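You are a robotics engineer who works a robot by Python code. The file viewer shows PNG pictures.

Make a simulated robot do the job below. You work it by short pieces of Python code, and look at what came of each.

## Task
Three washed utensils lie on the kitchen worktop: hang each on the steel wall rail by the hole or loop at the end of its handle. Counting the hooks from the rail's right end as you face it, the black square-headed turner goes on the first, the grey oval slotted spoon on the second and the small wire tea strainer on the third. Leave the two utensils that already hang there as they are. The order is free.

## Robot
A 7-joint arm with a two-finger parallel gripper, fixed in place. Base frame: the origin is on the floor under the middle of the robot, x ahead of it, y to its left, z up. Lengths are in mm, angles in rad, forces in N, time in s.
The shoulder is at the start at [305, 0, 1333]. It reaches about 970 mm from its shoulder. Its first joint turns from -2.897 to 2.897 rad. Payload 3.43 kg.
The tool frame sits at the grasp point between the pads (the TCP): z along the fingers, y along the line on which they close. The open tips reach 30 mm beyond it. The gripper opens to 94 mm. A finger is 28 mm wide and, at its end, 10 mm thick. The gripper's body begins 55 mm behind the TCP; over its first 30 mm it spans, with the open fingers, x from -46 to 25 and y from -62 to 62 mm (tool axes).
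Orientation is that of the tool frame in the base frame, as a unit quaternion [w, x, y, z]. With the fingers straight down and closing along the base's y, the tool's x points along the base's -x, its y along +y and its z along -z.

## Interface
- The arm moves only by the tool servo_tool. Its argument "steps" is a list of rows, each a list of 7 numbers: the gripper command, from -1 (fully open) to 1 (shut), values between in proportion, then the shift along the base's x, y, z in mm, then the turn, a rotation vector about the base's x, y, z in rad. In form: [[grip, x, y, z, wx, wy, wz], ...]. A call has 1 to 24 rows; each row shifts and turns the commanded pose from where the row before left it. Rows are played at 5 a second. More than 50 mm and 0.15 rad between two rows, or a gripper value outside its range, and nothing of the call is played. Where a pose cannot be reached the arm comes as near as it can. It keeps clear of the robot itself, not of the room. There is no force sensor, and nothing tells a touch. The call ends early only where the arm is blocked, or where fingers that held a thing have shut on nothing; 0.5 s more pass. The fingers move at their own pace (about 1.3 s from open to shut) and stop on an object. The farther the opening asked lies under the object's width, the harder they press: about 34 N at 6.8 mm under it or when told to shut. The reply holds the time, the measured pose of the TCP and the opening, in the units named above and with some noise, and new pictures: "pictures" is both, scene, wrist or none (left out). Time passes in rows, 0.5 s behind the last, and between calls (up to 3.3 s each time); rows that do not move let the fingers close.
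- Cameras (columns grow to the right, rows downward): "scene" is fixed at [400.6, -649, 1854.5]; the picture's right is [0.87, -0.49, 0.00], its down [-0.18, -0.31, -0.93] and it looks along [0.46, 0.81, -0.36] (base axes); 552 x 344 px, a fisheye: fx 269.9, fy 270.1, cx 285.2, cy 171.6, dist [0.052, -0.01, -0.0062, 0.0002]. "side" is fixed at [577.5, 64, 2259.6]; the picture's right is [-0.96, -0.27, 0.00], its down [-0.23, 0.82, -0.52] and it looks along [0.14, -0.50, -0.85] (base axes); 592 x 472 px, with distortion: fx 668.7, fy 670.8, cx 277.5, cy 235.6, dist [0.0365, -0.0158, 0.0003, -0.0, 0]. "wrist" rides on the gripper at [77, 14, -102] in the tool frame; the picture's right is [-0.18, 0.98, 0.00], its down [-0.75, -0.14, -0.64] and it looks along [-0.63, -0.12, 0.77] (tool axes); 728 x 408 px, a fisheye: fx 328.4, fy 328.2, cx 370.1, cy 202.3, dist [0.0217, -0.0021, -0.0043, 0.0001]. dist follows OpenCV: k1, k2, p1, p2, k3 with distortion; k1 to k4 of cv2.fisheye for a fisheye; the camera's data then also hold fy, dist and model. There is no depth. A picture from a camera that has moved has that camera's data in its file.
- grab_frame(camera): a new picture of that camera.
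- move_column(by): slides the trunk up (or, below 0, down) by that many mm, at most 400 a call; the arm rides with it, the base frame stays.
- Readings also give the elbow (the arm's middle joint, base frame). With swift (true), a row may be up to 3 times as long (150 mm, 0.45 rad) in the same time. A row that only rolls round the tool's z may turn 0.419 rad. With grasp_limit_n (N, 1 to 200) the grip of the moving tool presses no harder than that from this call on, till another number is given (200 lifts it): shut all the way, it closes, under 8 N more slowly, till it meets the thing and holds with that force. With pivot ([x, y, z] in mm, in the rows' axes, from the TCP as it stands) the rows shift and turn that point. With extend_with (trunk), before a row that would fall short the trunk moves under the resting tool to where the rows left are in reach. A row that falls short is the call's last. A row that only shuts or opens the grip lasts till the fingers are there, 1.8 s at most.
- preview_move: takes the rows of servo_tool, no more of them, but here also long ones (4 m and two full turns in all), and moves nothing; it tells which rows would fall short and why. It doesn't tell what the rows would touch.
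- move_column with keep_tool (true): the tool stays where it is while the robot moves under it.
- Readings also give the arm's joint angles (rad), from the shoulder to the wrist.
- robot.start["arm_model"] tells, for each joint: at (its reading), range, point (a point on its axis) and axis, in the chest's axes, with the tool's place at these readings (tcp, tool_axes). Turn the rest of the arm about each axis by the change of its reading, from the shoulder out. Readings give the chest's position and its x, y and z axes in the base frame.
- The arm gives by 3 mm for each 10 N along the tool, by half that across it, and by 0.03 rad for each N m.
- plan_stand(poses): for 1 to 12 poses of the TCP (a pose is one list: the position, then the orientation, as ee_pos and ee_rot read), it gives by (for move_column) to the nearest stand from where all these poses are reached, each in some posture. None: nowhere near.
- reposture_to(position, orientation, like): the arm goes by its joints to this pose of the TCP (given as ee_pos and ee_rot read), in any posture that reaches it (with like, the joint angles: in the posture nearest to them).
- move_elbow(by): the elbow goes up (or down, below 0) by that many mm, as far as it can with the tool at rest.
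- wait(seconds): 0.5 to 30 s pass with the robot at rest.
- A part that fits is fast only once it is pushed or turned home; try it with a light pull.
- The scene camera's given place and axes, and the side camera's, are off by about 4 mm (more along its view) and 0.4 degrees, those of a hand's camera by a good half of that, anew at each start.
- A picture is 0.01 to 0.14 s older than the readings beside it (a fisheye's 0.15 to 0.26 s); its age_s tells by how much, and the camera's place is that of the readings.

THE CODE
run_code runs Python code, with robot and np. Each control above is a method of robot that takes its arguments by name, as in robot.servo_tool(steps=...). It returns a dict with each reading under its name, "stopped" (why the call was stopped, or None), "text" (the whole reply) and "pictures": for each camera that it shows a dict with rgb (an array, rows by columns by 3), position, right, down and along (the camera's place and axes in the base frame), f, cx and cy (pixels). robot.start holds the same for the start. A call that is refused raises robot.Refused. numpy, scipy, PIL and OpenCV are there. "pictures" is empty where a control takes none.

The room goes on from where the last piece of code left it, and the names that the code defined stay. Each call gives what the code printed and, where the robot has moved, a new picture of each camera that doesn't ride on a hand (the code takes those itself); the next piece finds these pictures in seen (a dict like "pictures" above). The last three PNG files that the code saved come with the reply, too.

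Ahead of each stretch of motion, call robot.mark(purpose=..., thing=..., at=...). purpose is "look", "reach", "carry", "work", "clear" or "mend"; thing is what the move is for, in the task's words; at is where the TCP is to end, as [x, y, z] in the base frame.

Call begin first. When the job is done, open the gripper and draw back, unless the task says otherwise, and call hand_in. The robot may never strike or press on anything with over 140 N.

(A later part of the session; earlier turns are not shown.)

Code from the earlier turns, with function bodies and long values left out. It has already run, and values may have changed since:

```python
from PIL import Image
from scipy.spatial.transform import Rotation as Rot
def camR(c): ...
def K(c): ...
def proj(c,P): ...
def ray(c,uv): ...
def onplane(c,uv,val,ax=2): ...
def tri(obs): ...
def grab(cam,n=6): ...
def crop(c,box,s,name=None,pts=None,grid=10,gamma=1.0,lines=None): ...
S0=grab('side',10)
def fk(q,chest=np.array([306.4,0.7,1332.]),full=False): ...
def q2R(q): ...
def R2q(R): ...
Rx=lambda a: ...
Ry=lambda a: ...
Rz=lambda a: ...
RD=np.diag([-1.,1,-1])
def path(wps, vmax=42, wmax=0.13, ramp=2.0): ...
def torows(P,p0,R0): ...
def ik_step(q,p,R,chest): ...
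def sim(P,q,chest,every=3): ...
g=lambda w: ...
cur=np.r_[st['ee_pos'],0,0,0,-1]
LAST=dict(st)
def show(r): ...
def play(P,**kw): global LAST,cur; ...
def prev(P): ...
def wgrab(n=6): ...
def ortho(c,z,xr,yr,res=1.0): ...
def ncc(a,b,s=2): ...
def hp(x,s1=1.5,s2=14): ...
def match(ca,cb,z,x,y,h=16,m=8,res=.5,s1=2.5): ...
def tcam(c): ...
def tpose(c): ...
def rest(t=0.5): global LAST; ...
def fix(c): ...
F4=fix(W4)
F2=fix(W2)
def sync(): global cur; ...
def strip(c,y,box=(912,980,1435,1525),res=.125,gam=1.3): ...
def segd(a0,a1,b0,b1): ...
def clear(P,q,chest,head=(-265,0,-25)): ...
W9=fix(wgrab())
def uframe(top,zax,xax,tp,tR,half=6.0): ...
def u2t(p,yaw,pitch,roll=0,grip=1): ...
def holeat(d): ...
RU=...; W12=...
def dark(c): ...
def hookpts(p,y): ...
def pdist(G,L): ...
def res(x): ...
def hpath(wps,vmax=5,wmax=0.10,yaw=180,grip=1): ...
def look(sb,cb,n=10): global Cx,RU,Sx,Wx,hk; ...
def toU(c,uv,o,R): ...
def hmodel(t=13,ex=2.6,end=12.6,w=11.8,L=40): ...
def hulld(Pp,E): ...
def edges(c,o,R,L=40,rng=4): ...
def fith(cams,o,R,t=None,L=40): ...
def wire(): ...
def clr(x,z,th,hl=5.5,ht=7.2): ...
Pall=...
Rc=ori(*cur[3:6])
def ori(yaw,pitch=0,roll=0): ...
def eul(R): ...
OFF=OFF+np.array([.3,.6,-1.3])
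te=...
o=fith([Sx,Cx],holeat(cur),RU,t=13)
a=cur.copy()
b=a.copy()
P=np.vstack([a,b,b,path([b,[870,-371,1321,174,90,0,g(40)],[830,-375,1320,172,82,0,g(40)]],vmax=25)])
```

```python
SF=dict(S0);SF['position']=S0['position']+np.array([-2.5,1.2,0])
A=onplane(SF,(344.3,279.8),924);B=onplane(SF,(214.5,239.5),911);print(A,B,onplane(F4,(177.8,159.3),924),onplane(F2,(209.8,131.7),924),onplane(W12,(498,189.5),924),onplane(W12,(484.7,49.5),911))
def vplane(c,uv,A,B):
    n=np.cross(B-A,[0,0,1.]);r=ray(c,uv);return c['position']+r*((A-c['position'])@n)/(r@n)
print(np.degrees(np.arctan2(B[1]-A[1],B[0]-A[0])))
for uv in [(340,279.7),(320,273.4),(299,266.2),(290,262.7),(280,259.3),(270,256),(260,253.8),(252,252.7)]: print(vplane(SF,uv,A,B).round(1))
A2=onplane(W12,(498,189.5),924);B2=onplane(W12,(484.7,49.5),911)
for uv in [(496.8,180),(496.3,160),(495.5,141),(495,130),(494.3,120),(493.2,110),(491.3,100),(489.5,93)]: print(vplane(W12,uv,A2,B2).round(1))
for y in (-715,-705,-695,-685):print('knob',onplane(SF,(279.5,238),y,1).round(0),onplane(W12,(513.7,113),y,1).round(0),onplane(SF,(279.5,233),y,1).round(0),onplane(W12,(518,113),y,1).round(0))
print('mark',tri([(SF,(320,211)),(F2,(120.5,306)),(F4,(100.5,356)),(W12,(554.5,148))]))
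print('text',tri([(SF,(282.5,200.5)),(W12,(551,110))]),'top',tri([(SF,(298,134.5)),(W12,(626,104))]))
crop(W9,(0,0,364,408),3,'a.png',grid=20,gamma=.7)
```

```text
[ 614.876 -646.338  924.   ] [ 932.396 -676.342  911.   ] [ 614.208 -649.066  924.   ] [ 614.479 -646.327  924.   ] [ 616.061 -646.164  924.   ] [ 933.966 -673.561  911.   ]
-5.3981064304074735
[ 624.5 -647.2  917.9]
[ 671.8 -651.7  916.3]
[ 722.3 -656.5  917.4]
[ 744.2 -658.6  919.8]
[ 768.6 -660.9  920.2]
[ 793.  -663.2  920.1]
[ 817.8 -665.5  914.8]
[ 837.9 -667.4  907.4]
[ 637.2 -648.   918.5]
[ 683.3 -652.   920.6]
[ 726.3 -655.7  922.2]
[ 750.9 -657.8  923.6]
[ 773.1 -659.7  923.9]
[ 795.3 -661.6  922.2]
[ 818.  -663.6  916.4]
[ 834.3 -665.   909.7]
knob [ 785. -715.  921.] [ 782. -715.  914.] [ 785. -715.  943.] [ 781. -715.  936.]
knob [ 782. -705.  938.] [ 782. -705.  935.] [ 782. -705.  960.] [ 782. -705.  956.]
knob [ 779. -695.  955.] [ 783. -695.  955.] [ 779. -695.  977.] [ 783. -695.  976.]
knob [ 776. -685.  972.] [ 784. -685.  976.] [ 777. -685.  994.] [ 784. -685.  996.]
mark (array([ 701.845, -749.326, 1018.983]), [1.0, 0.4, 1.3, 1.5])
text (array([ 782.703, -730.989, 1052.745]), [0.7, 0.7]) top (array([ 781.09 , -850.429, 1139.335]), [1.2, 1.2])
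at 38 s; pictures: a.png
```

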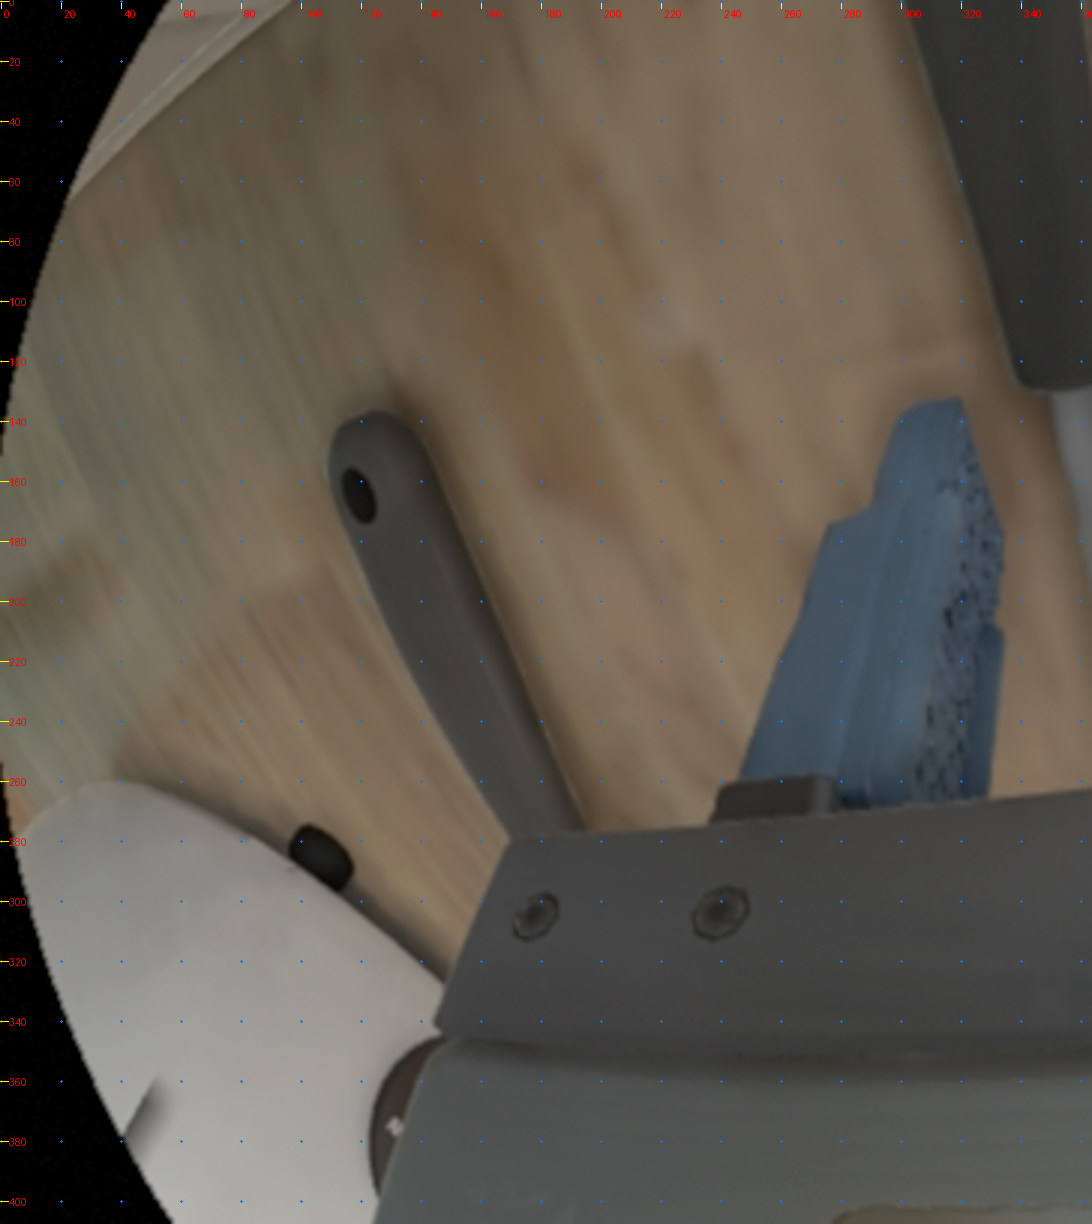

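```python
print(robot.plan_stand(poses=[[738,-656,946]+R2q(ori(-5,-10,-5))])['text'])
print(ori(-5,-10,-5)[:,2])
P=path([cur,[750,-430,1290,105,35,0,g(40)],[710,-500,1240,35,8,0,g(38)],[705,-570,1190,-5,0,-2,g(36)]],wmax=.145)
print(len(P));q=sim(P,LAST['joint angles'],LAST['chest position'])
ok=prev(P)
e=P[-1].copy();e[2]-=130
sim(path([e,[730,-645,1000,-5,-8,-5,0],[738,-656,946,-5,-10,-5,0]]),q,np.array(LAST['chest position'])-[0,0,130],2)
if ok:
    robot.mark(purpose='reach',thing='black square-headed turner',at=[738,-656,946])
    P1=path([cur,[765,-420,1298,120,43,0,g(40)],[728,-462,1268,72,20,0,g(38)]],wmax=.145,ramp=1.5)
    r=play(P1);W14=fix(wgrab());crop(W14,(0,0,728,408),2,'a.png',grid=50,gamma=.7)
```

```text
by: None
[ 0.166 -0.101 -0.981]
26
0 [ 828. -376. 1320.  170.   81.    0.] [-0.06  2.01  1.87  2.02  2.65  1.58 -2.02] [ 676.  -16. 1496.] 0.0
3 [ 802. -389. 1314.  153.   66.    0.] [-0.2   2.05  1.75  2.08  2.47  1.19 -1.82] [ 666.   34. 1513.] 0.0
6 [ 777. -405. 1305.  133.   51.    0.] [-0.27  2.12  1.73  2.02  2.07  0.76 -1.37] [ 649.   54. 1540.] 0.0
9 [ 756. -424. 1294.  112.   39.    0.] [-0.23  2.13  1.75  1.86  1.39  0.65 -0.51] [ 650.   39. 1541.] 0.0
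12 [ 738. -443. 1281.   90.   28.    0.] [-0.12  1.98  1.66  1.66  1.12  0.97  0.09] [ 678.    5. 1491.] 0.0
15 [ 723. -464. 1266.   67.   18.    0.] [0.03 1.92 1.66 1.49 1.06 1.24 0.51] [ 684.  -52. 1467.] 0.0
18 [ 712. -490. 1248.   43.   10.    0.] [0.19 1.88 1.69 1.34 1.1  1.42 0.9 ] [ 677. -110. 1451.] 0.0
21 [ 707. -524. 1223.   19.    4.   -0.] [0.33 1.83 1.72 1.21 1.2  1.5  1.3 ] [ 663. -163. 1433.] 0.0
24 [ 705. -566. 1193.   -3.    0.   -2.] [0.44 1.77 1.75 1.09 1.3  1.48 1.69] [ 646. -205. 1409.] 0.0
25 [ 705. -570. 1190.   -5.   -0.   -2.] [0.45 1.77 1.75 1.08 1.31 1.48 1.72] [ 645. -209. 1406.] 0.0
26 every row is in reach
0 [ 708. -579. 1057.   -5.   -1.   -2.] [0.48 1.76 1.75 1.04 1.32 1.47 1.73] [ 640. -217. 1273.] 0.0
2 [ 725. -634. 1019.   -5.   -7.   -5.] [0.64 1.69 1.81 0.79 1.41 1.38 1.81] [ 605. -270. 1242.] 0.0
4 [ 737. -656.  956.   -5.  -10.   -5.] [0.75 1.58 1.85 0.58 1.47 1.29 1.88] [ 576. -302. 1198.] 0.0
5 [ 738. -656.  946.   -5.  -10.   -5.] [0.75 1.57 1.85 0.57 1.47 1.28 1.89] [ 574. -304. 1192.] 0.0
t 42.2 pos [725.2, -462.1, 1270.8] eul [72.1 20.4  0. ] w 37.1 q [0.002, 1.777, 1.473, 1.525, 1.253, 1.34, 0.346] elbow [694.7, -36.5, 1418.3] chest [307.1, -0.9, 1332.0] stopped None
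err [-2.8 -0.1  2.8] [-0.35  0.11  0.06]
at 42 s; pictures: scene, side, a.png
```

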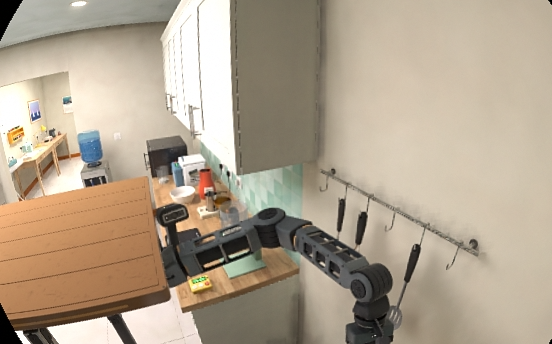

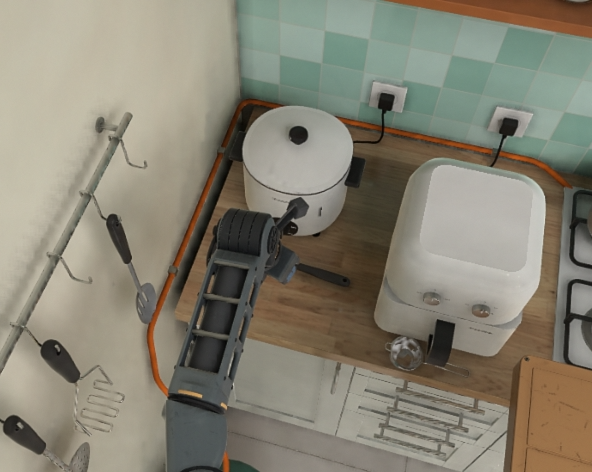

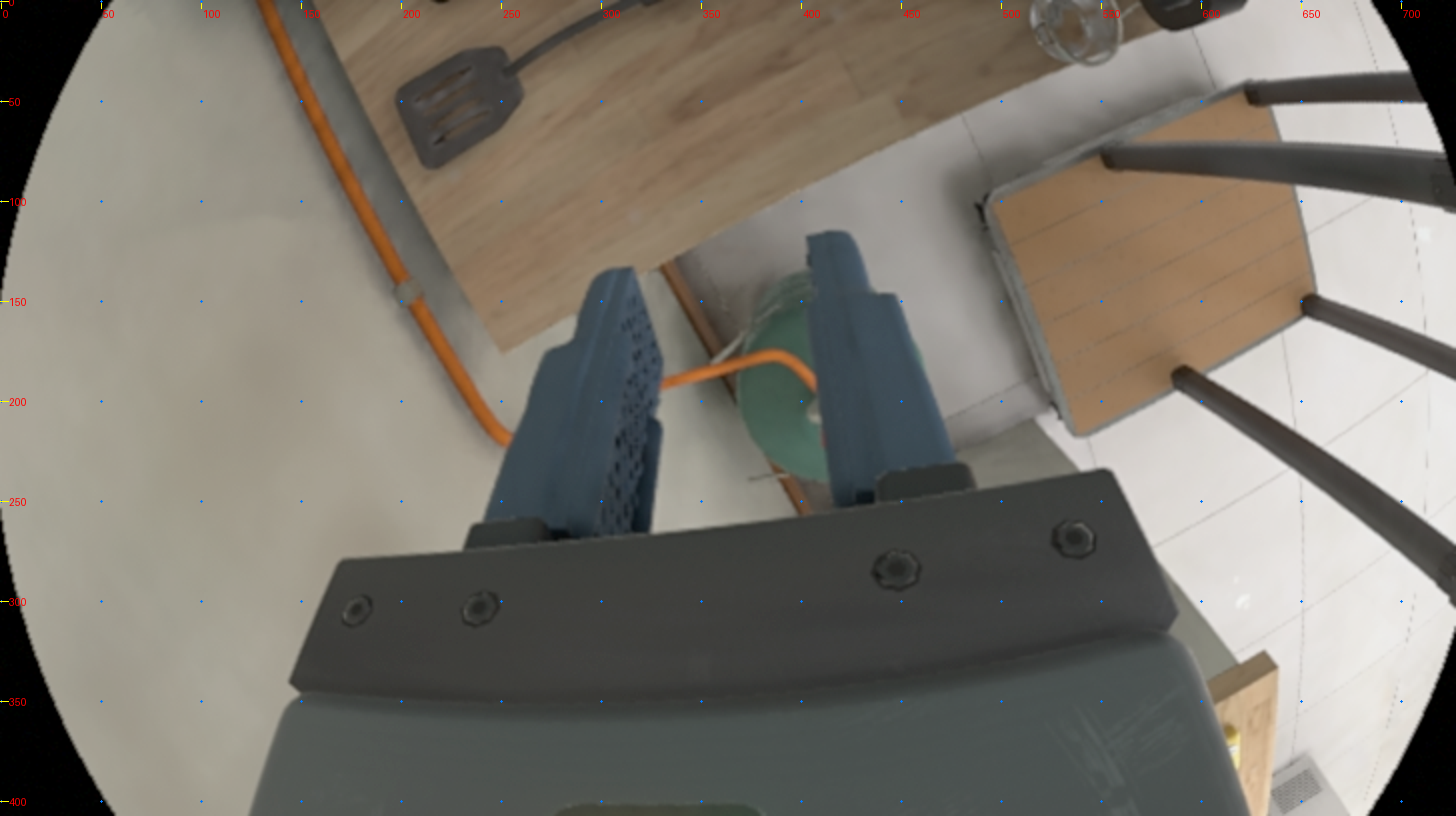

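```python
for a,rl in [(-10,-5),(-10,-8),(-15,-5),(-15,-8),(-20,0),(-20,-5),(-10,-12),(-5,-15),(-25,-5)]:
    d=np.array([738,-656,946,-5,a,rl,0.]);w=d[:3]-205*ori(*d[3:6])[:,2]
    print(a,rl,round(np.hypot(w[0]-305,w[1])),robot.plan_stand(poses=[[738,-656,946]+R2q(ori(-5,a,rl))])['text'],end=' | ')
    prev(np.array([[712,-500,1240,35,8,0,0],[705,-570,1190,-5,0,-2,0],d]))
crop(W14,(500,0,630,60),12,'a.png',gamma=.7)
```

```text
-10 -5 750 by: None | 3 would fall short: row 3 (row 3: the arm is stretched; short by 7.0 mm and 0.0 rad; the last pose is in reach with the trunk moved by -50.0 mm; with extend_with the robot looks for a place from which the rows are in reach)
-10 -8 742 by: None | 3 every row is in reach
-15 -5 740 by: None | 3 every row is in reach
-15 -8 732 by: None | 3 every row is in reach
-20 0 744 by: None | 3 every row is in reach
-20 -5 731 by: None | 3 every row is in reach
-10 -12 731 by: None | 3 every row is in reach
-5 -15 734 by: None | 3 every row is in reach
-25 -5 722 by: -200.0 | 3 every row is in reach
at 42 s; pictures: scene, side, a.png
```

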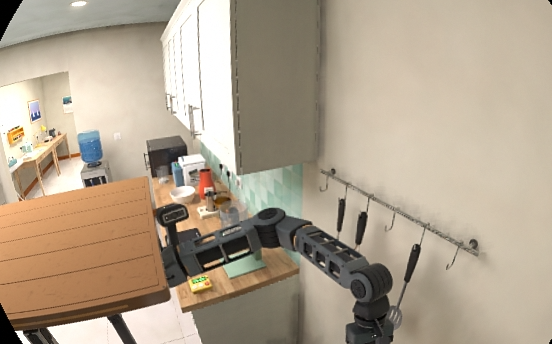

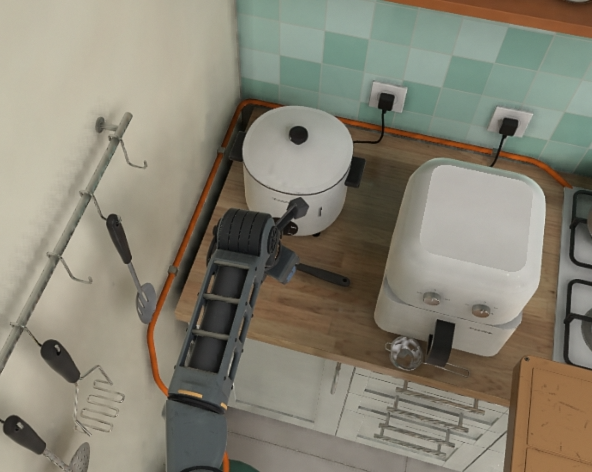

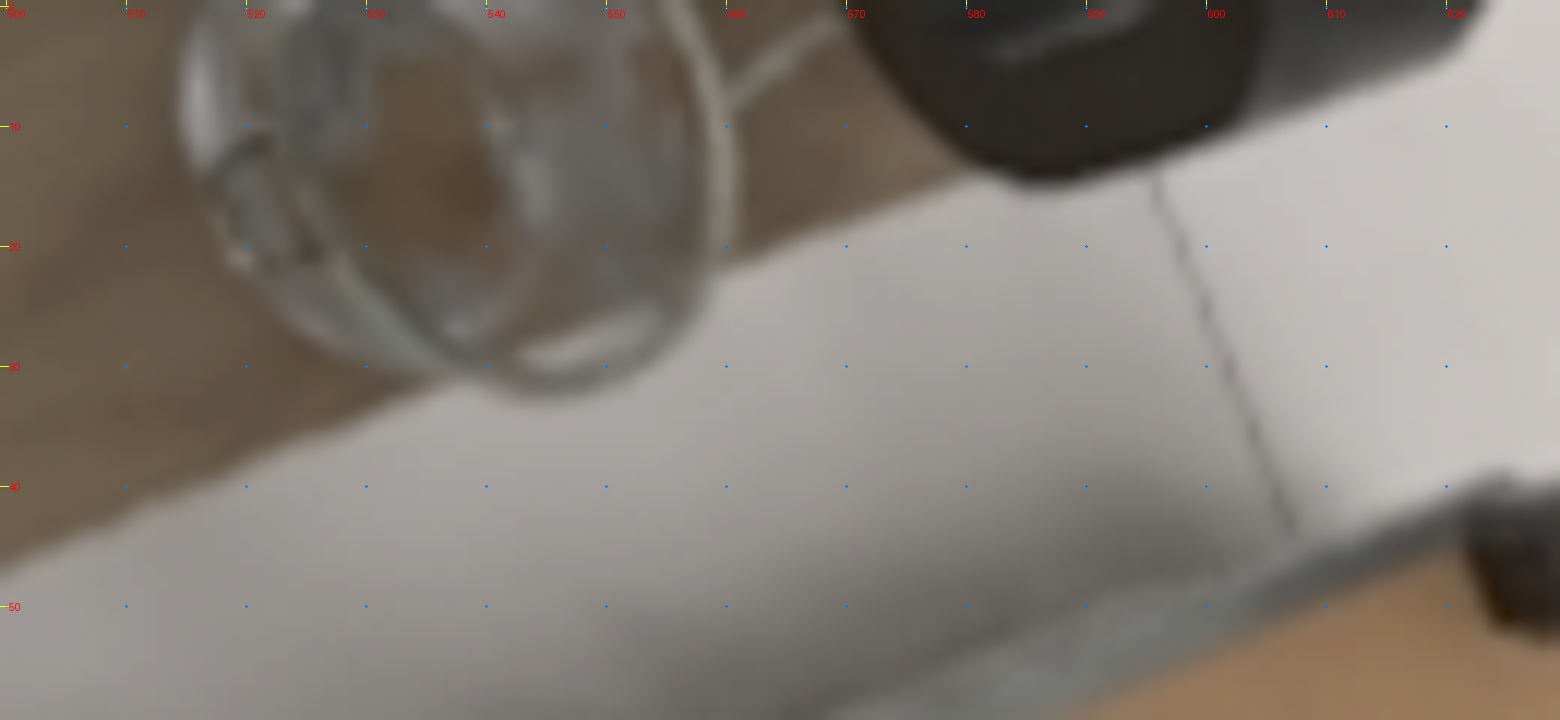

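```python
P=path([cur,[712,-520,1235,32,7,-1,g(37)],[700,-595,1185,-5,-2,-3,g(36)]],wmax=.145)
def column(by,**kw):
    global LAST
    z0=LAST['ee_pos'][2];LAST=robot.move_column(by=by,**kw);show(LAST);print(LAST['trunk travel left (down, up)'],LAST['ee_pos'][2]-z0)
    if not kw: cur[2]+=LAST['ee_pos'][2]-z0
if prev(P):
    r=play(P);column(-130)
    W15=fix(wgrab());crop(W15,(0,0,728,408),2,'a.png',grid=50,gamma=.7)
    crop(W15,(200,0,380,270),5,'b.png',gamma=.6,pts=proj(W15,[[614.5,-646.5,924],[725,-656.5,924],[741,-658,924],[770,-660.7,924]]))
```

```text
12 every row is in reach
t 45.2 pos [696.9, -595.1, 1187.2] eul [-5.  -2.  -2.8] w 37.1 q [0.503, 1.698, 1.628, 1.033, 1.463, 1.532, 1.696] elbow [637.5, -225.7, 1378.7] chest [306.4, -0.7, 1332.7] stopped None
err [-3.1 -0.1  2.2] [0.22 0.02 0.02]
t 47.4 pos [696.7, -593.8, 1057.5] eul [-4.9 -2.  -2.8] w 37.1 q [0.501, 1.702, 1.627, 1.033, 1.459, 1.534, 1.695] elbow [635.1, -229.9, 1253.1] chest [306.9, -1.8, 1201.9] stopped None
[-318.0, 172.0] -129.70000000000005
at 47 s; pictures: scene, side, a.png, b.png
```

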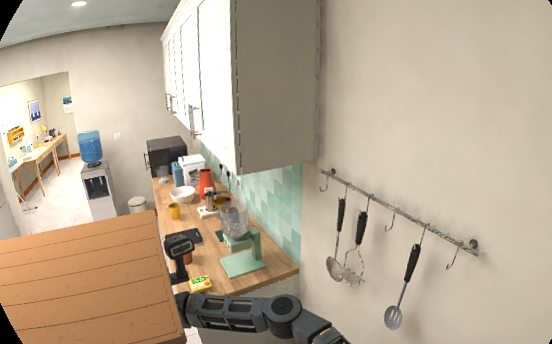

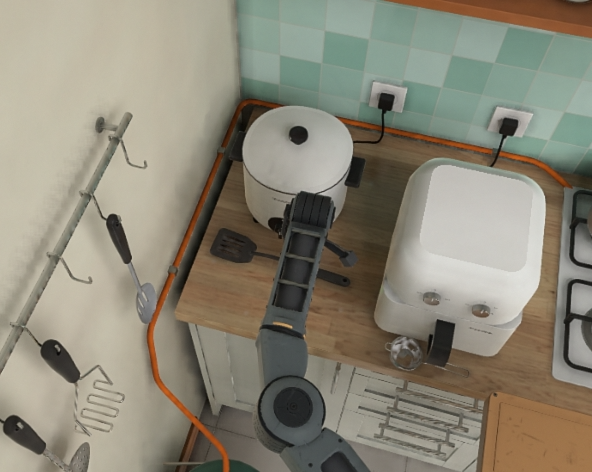

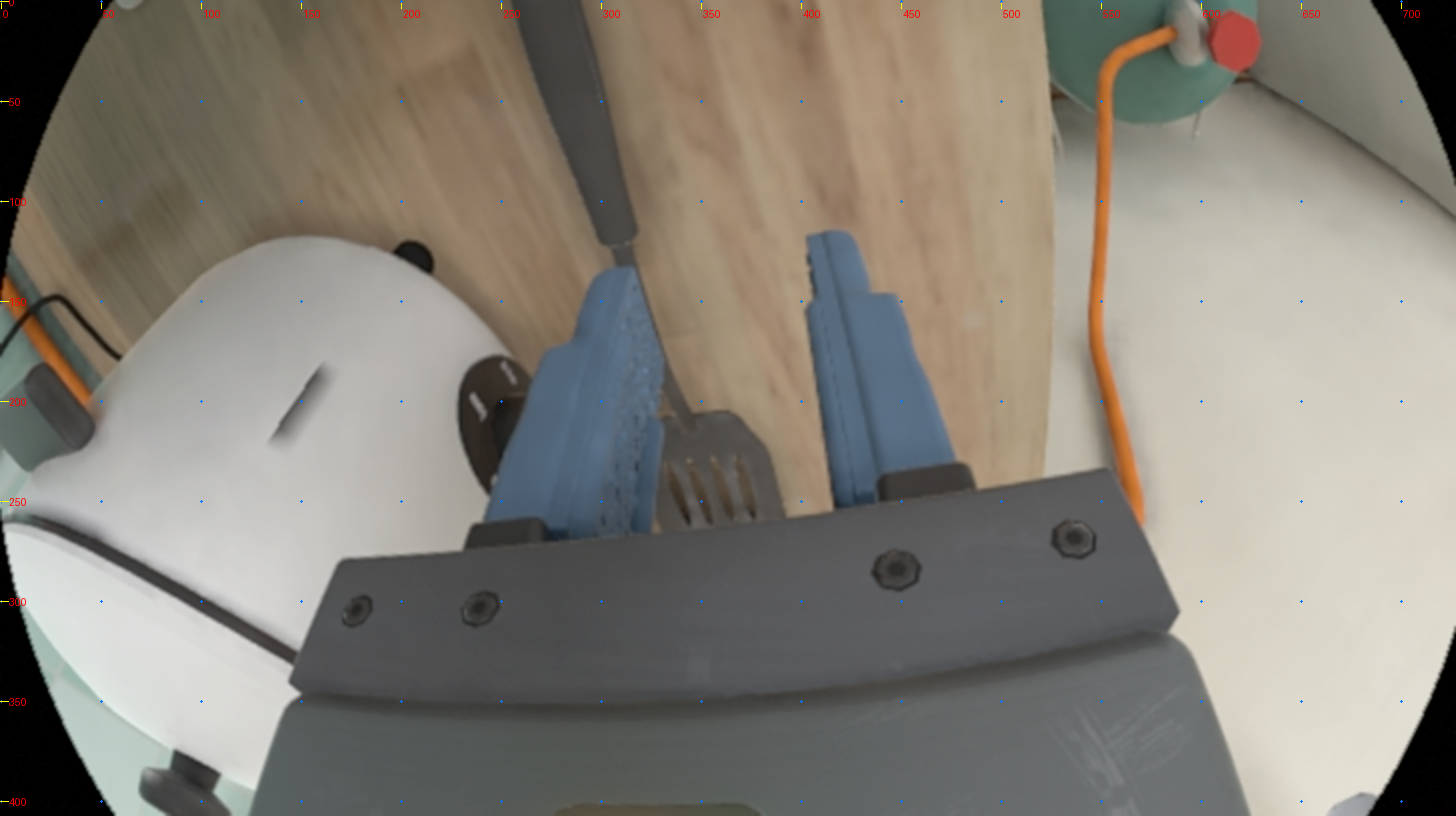

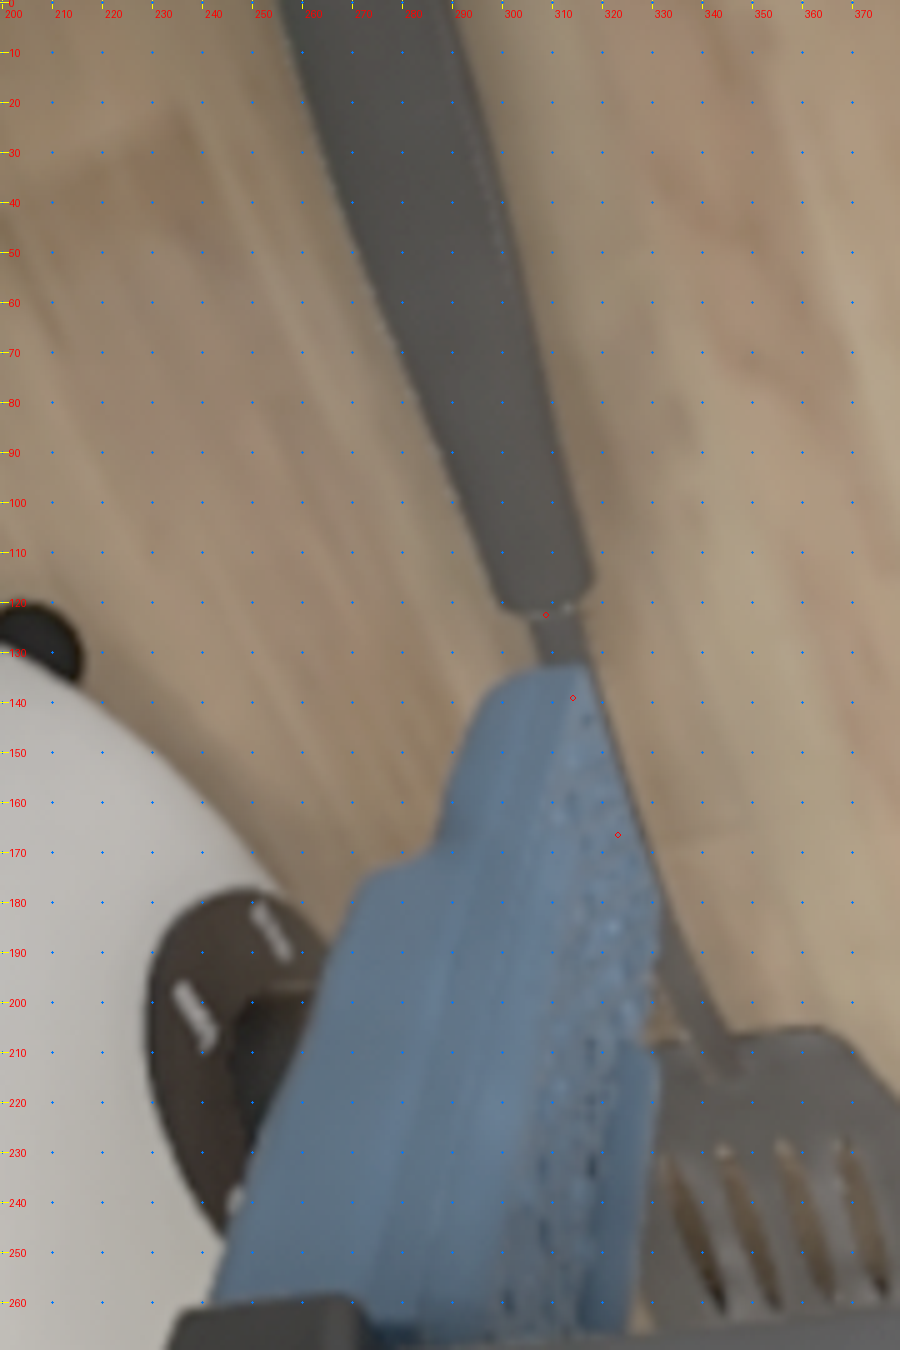

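```python
print(tri([(W15,(309.8,122)),(SF,(297.3,265.5)),(W12,(495.4,140.8))]),tri([(W15,(343.5,210)),(SF,(252.5,252.7)),(W12,(489.3,91)),(W14,(254,35))]))
tg=np.array([738,-654.7,946])-np.array([-2.7,1.0,1.8])
P=path([cur,[725,-640,1000,-5,-8,-5,g(35)],np.r_[tg+[-3,2,20],-5.2,-10,-6,g(34)],np.r_[tg,-5.2,-10,-6,g(34)]],vmax=25)
if prev(P):
    r=play(np.vstack([P,P[-1:]]));W16=fix(wgrab());S8=grab('side');print(W16['tp'])
    crop(W16,(0,0,728,408),2,'a.png',grid=50,gamma=.6)
```

```text
(array([ 726.465, -656.62 ,  919.577]), [0.6, 0.5, 0.1]) (array([ 837.939, -666.11 ,  909.45 ]), [0.1, 1.6, 1.1, 0.6])
8 every row is in reach
t 49.4 pos [738.5, -652.5, 945.3] eul [-5.1 -9.9 -5.7] w 33.9 q [0.712, 1.541, 1.721, 0.634, 1.606, 1.309, 1.855] elbow [584.6, -291.4, 1188.3] chest [306.9, -2.0, 1201.9] stopped None
err [-2.2  3.2  1.1] [0.34 0.06 0.09]
[ 739.724 -653.585  944.829]
at 49 s; pictures: scene, side, a.png
```

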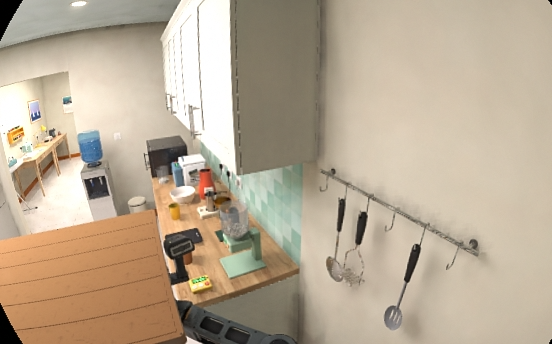

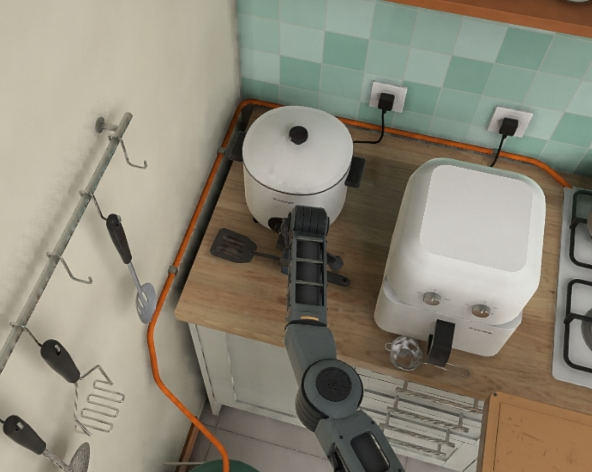

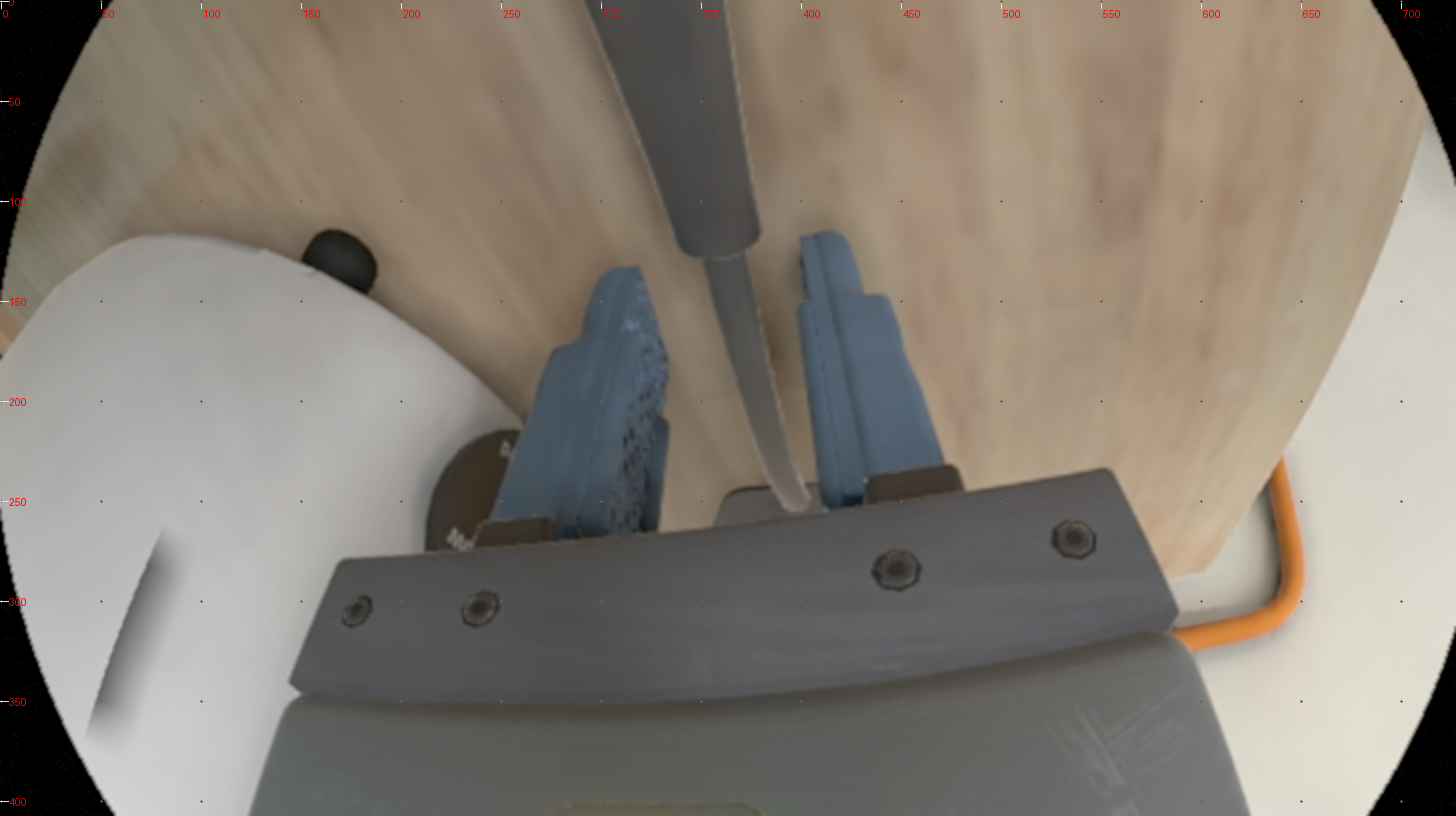

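```python
print(tri([(W15,(309.8,122)),(W16,(361.5,128)),(SF,(297.3,265.5))]))
b=cur.copy();b[6]=1;b2=b.copy();b2[2]-=1.5
r=play(np.array([b,b2,b2,b2,b2]));W17=fix(wgrab());S9=grab('side');print(W17['tp'])
robot.mark(purpose='carry',thing='black square-headed turner',at=[905,-469,1325])
P=path([cur,[cur[0]-6,cur[1]+14,cur[2]+38,-5.2,-10,-6,1]],vmax=20)
r=play(P);W18=fix(wgrab());S10=grab('side')
Image.fromarray(np.hstack([np.array(crop(c,(280,0,450,270),4,gamma=.5)) for c in (W16,W17,W18)])).save('a.png')
Image.fromarray(np.vstack([np.array(crop(c,(190,210,370,300),7,gamma=.6)) for c in (S9,S10)])).save('b.png')
```

```text
(array([ 725.277, -653.69 ,  923.993]), [1.8, 1.7, 0.5])
t 51.2 pos [737.7, -654.2, 946.1] eul [-5.1 -9.8 -5.7] w 8.0 q [0.714, 1.541, 1.719, 0.628, 1.606, 1.311, 1.857] elbow [585.9, -291.7, 1186.1] chest [306.8, -1.9, 1201.9] stopped None
err [-3.   1.5  3.4] [0.35 0.17 0.08]
[ 738.617 -653.743  945.183]
t 52.5 pos [732.1, -642.6, 982.0] eul [-5.3 -9.8 -5.9] w 8.0 q [0.634, 1.602, 1.712, 0.799, 1.599, 1.354, 1.775] elbow [606.0, -268.3, 1211.0] chest [306.9, -2.0, 1201.8] stopped None
err [-2.6 -0.9  1.3] [ 0.14  0.17 -0.16]
at 53 s; pictures: scene, side, b.png
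```

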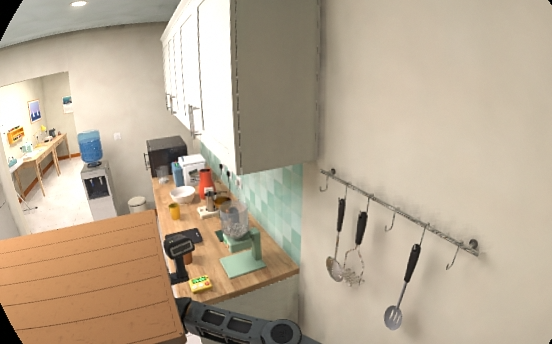

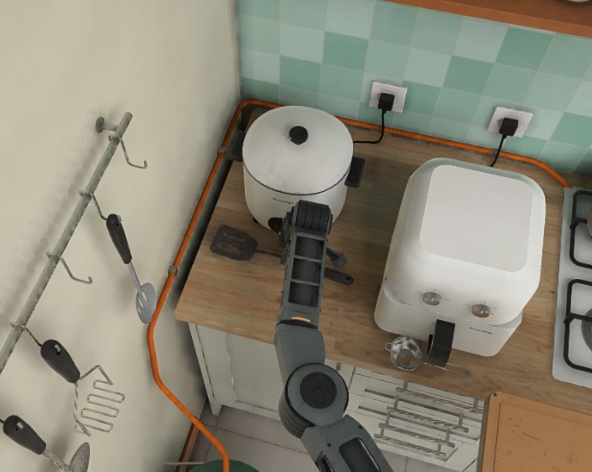

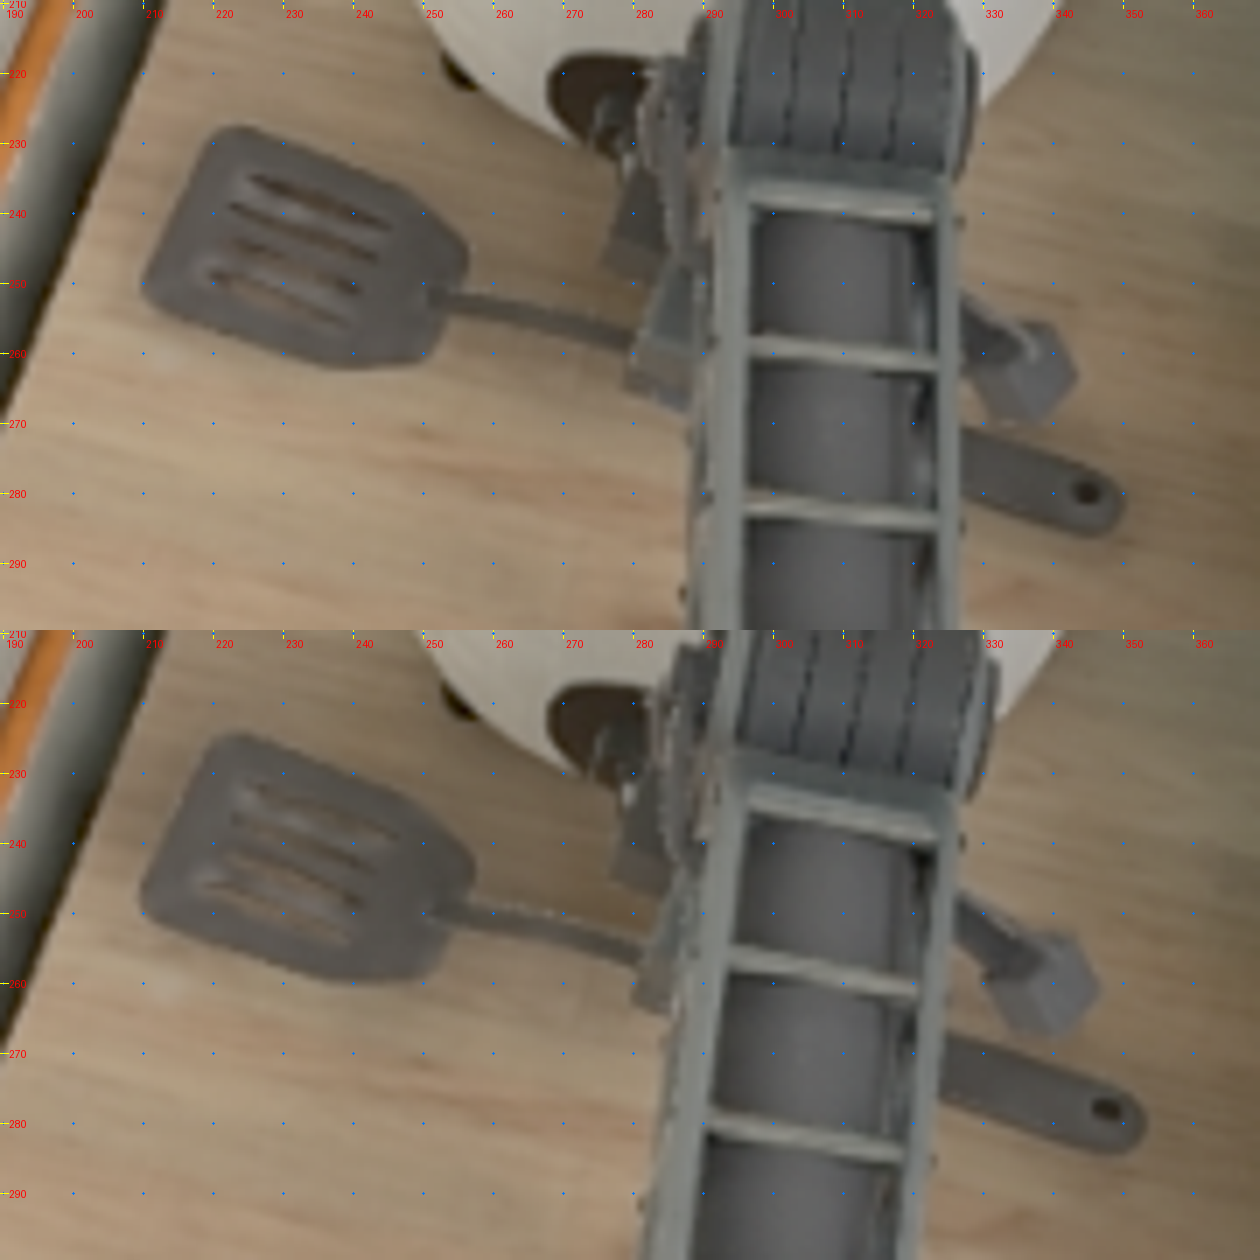

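```python
RUw=ori(-5.2,-3,0)
Ut,UR=uframe(np.array([613.8,-646.3,923.5]),RUw[:,2],RUw[:,0],W17['tp'],W17['tR'],6.5);print(Ut,np.degrees(Rot.from_matrix(UR).as_rotvec()))
column(168)
OFF=np.array([-3.5,1,5.5])
Pc=path([cur,[695,-570,1225,22,-6,-5,1],[690,-470,1320,95,2,-5,1],[745,-430,1440,150,5,-6,1],u2t([916,-467,1508],166,14)],vmax=46,wmax=.145)
print(len(Pc));print(np.array([np.r_[holeat(d),d[:3]+ori(*d[3:6])@(Ut+UR@[-322,0,20])] for d in Pc]).round(0))
sim(Pc,LAST['joint angles'],LAST['chest position']);clear(Pc,LAST['joint angles'],LAST['chest position'],Ut+UR@[-322,0,20]);prev(Pc)
PP=np.vstack([Pc[1::2],Pc[-1:],[u2t([927,-469,1470],170,14),u2t([930,-469,1460],180,40),u2t([936,-469,1455],180,65),u2t([940,-469,1454],180,80),u2t([940,-469,1454],180,88)]]);prev(PP)
Image.fromarray(np.hstack([np.array(crop(c,(280,0,450,270),3,gamma=.5)) for c in (W16,W17,W18)])).save('c.png')
```

```text
[127.688  -0.916   6.203] [-5.77   7.057  0.713]
t 55.0 pos [731.6, -641.0, 1148.3] eul [-5.1 -9.8 -5.8] w 8.0 q [0.63, 1.59, 1.7, 0.803, 1.616, 1.356, 1.773] elbow [606.1, -268.6, 1373.9] chest [308.1, -0.9, 1373.6] stopped None
[-486.0, 4.0] 166.29999999999995
23
[[ 602. -631. 1132.  928. -651. 1121.]
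 [ 590. -626. 1154.  916. -611. 1138.]
 [ 578. -621. 1182.  898. -561. 1159.]
 [ 574. -619. 1205.  882. -514. 1176.]
 [ 580. -619. 1223.  869. -473. 1187.]
 [ 588. -620. 1238.  853. -436. 1197.]
 [ 599. -621. 1251.  834. -402. 1204.]
 [ 612. -621. 1263.  813. -371. 1210.]
 [ 626. -619. 1274.  790. -345. 1216.]
 [ 642. -617. 1284.  765. -323. 1222.]
 [ 660. -612. 1296.  739. -306. 1228.]
 [ 677. -606. 1308.  712. -293. 1236.]
 [ 696. -598. 1321.  685. -284. 1246.]
 [ 715. -587. 1337.  660. -279. 1259.]
 [ 737. -574. 1353.  639. -278. 1273.]
 [ 760. -558. 1371.  621. -280. 1289.]
 [ 784. -542. 1390.  608. -287. 1306.]
 [ 809. -524. 1410.  598. -298. 1324.]
 [ 833. -507. 1432.  593. -313. 1342.]
 [ 856. -490. 1454.  591. -334. 1362.]
 [ 884. -477. 1480.  601. -361. 1383.]
 [ 908. -469. 1501.  616. -385. 1399.]
 [ 916. -467. 1508.  621. -394. 1405.]]
0 [ 731. -636. 1154.   -3.  -10.   -6.] [0.61 1.59 1.7  0.83 1.62 1.36 1.72] [ 613. -264. 1379.] 0.0
3 [ 696. -575. 1220.   19.   -6.   -5.] [0.44 1.71 1.66 1.19 1.55 1.5  1.16] [ 651. -207. 1427.] 0.0
6 [ 692. -532. 1259.   44.   -3.   -5.] [0.34 1.77 1.61 1.33 1.47 1.56 0.7 ] [ 667. -168. 1453.] 0.0
9 [ 691. -498. 1286.   69.   -0.   -5.] [0.25 1.82 1.58 1.44 1.41 1.58 0.26] [ 676. -134. 1473.] 0.0
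12 [ 690. -471. 1318.   94.    2.   -5.] [ 0.18  1.88  1.56  1.5   1.35  1.59 -0.18] [ 677. -107. 1498.] 0.0
15 [ 702. -447. 1364.  118.    3.   -5.] [ 0.13  1.97  1.54  1.49  1.29  1.63 -0.55] [ 669.  -89. 1532.] 0.0
18 [ 734. -431. 1422.  143.    5.   -6.] [ 0.14  2.06  1.56  1.34  1.22  1.72 -0.84] [ 652.  -88. 1565.] 0.0
21 [ 788. -439. 1486.  166.    7.   -6.] [ 0.29  2.12  1.65  0.94  1.23  1.84 -0.98] [ 627. -136. 1582.] 0.0
22 [ 795. -441. 1493.  168.    7.   -6.] [ 0.32  2.12  1.67  0.88  1.24  1.86 -0.97] [ 623. -146. 1581.] 0.0
[205, 205, 205, 205, 205, 205, 205, 205, 205, 205, 205, 205, 205, 205, 205, 204, 204, 203, 202, 200, 198, 196, 195]
23 every row is in reach
17 every row is in reach
at 55 s; pictures: scene, side, c.png
```

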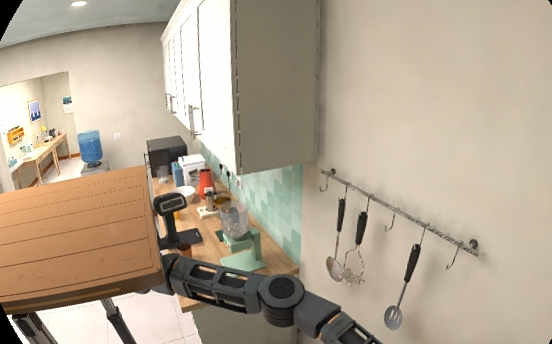

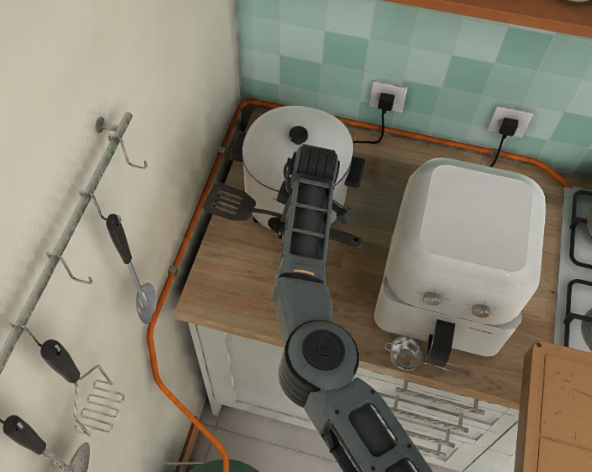

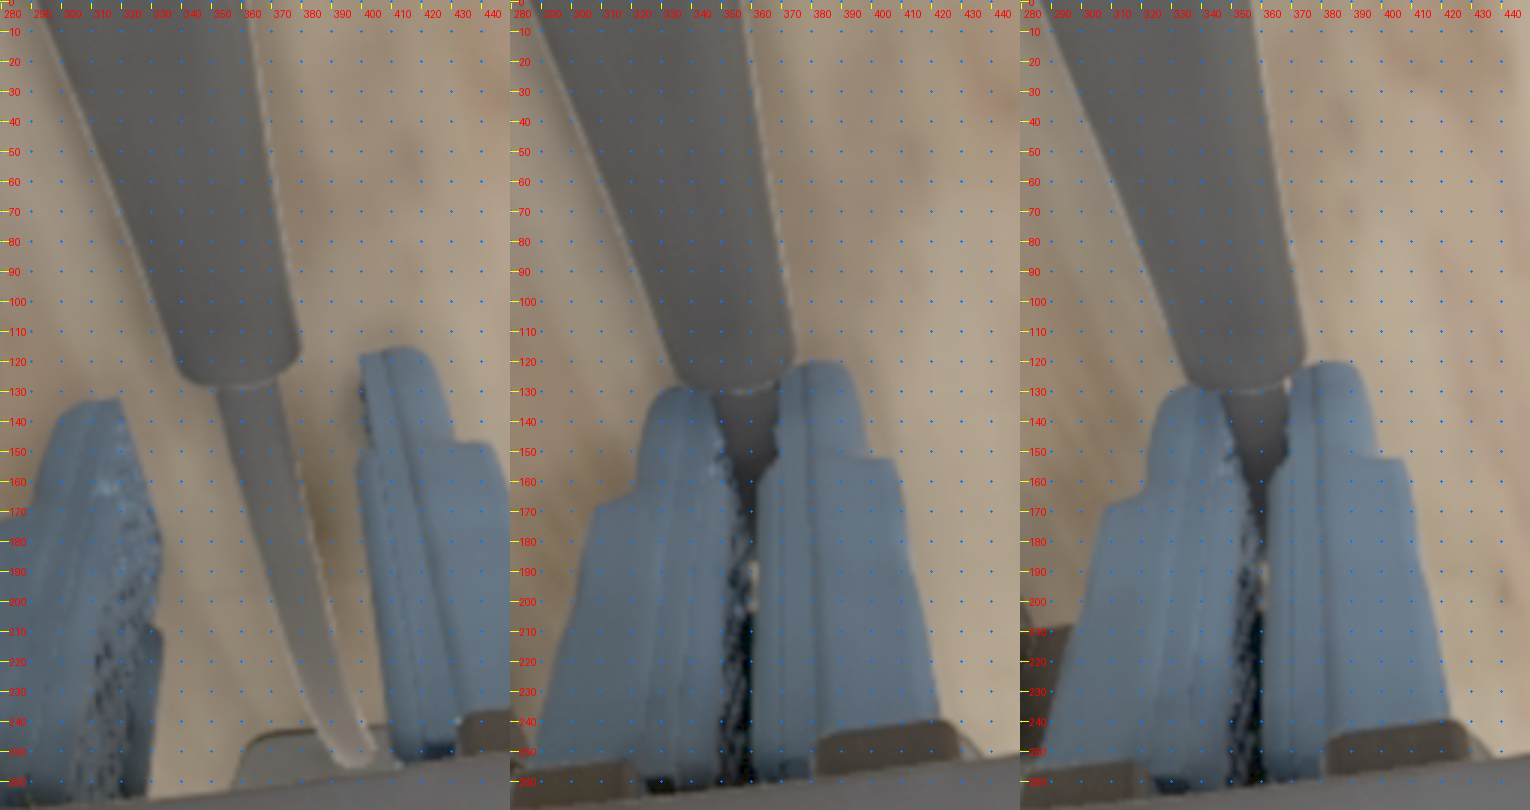

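```python
r=play(np.vstack([Pc,Pc[-1:]]));look((115,120,185,180),(420,235,475,285));o=fith([Sx,Cx],holeat(cur),RU,t=13);print(o-hk)
```

```text
t 60.0 pos [791.8, -439.5, 1496.5] eul [167.6   7.1  -5.7] w 8.0 q [0.319, 2.063, 1.503, 0.878, 1.388, 1.946, -0.993] elbow [629.0, -148.3, 1563.3] chest [306.6, -0.5, 1371.1] stopped None
err [-3.1  1.5  3.5] [ 0.18 -0.13 -0.19]
kin [ 914.649 -467.602 1504.843] expected [ 916. -467. 1508.] [165.832  13.82   -0.262]
pred [[147.356 146.519]] [[449.726 250.518]]
fit [ 916.2 -467.8 1504.9] t 13.0 rot [ 0.6 -0.3] bias -0.11 rms 0.44 [119, 51]
[ 1.582 -0.168  0.018]
at 60 s; pictures: scene, side, a.png, b.png
```

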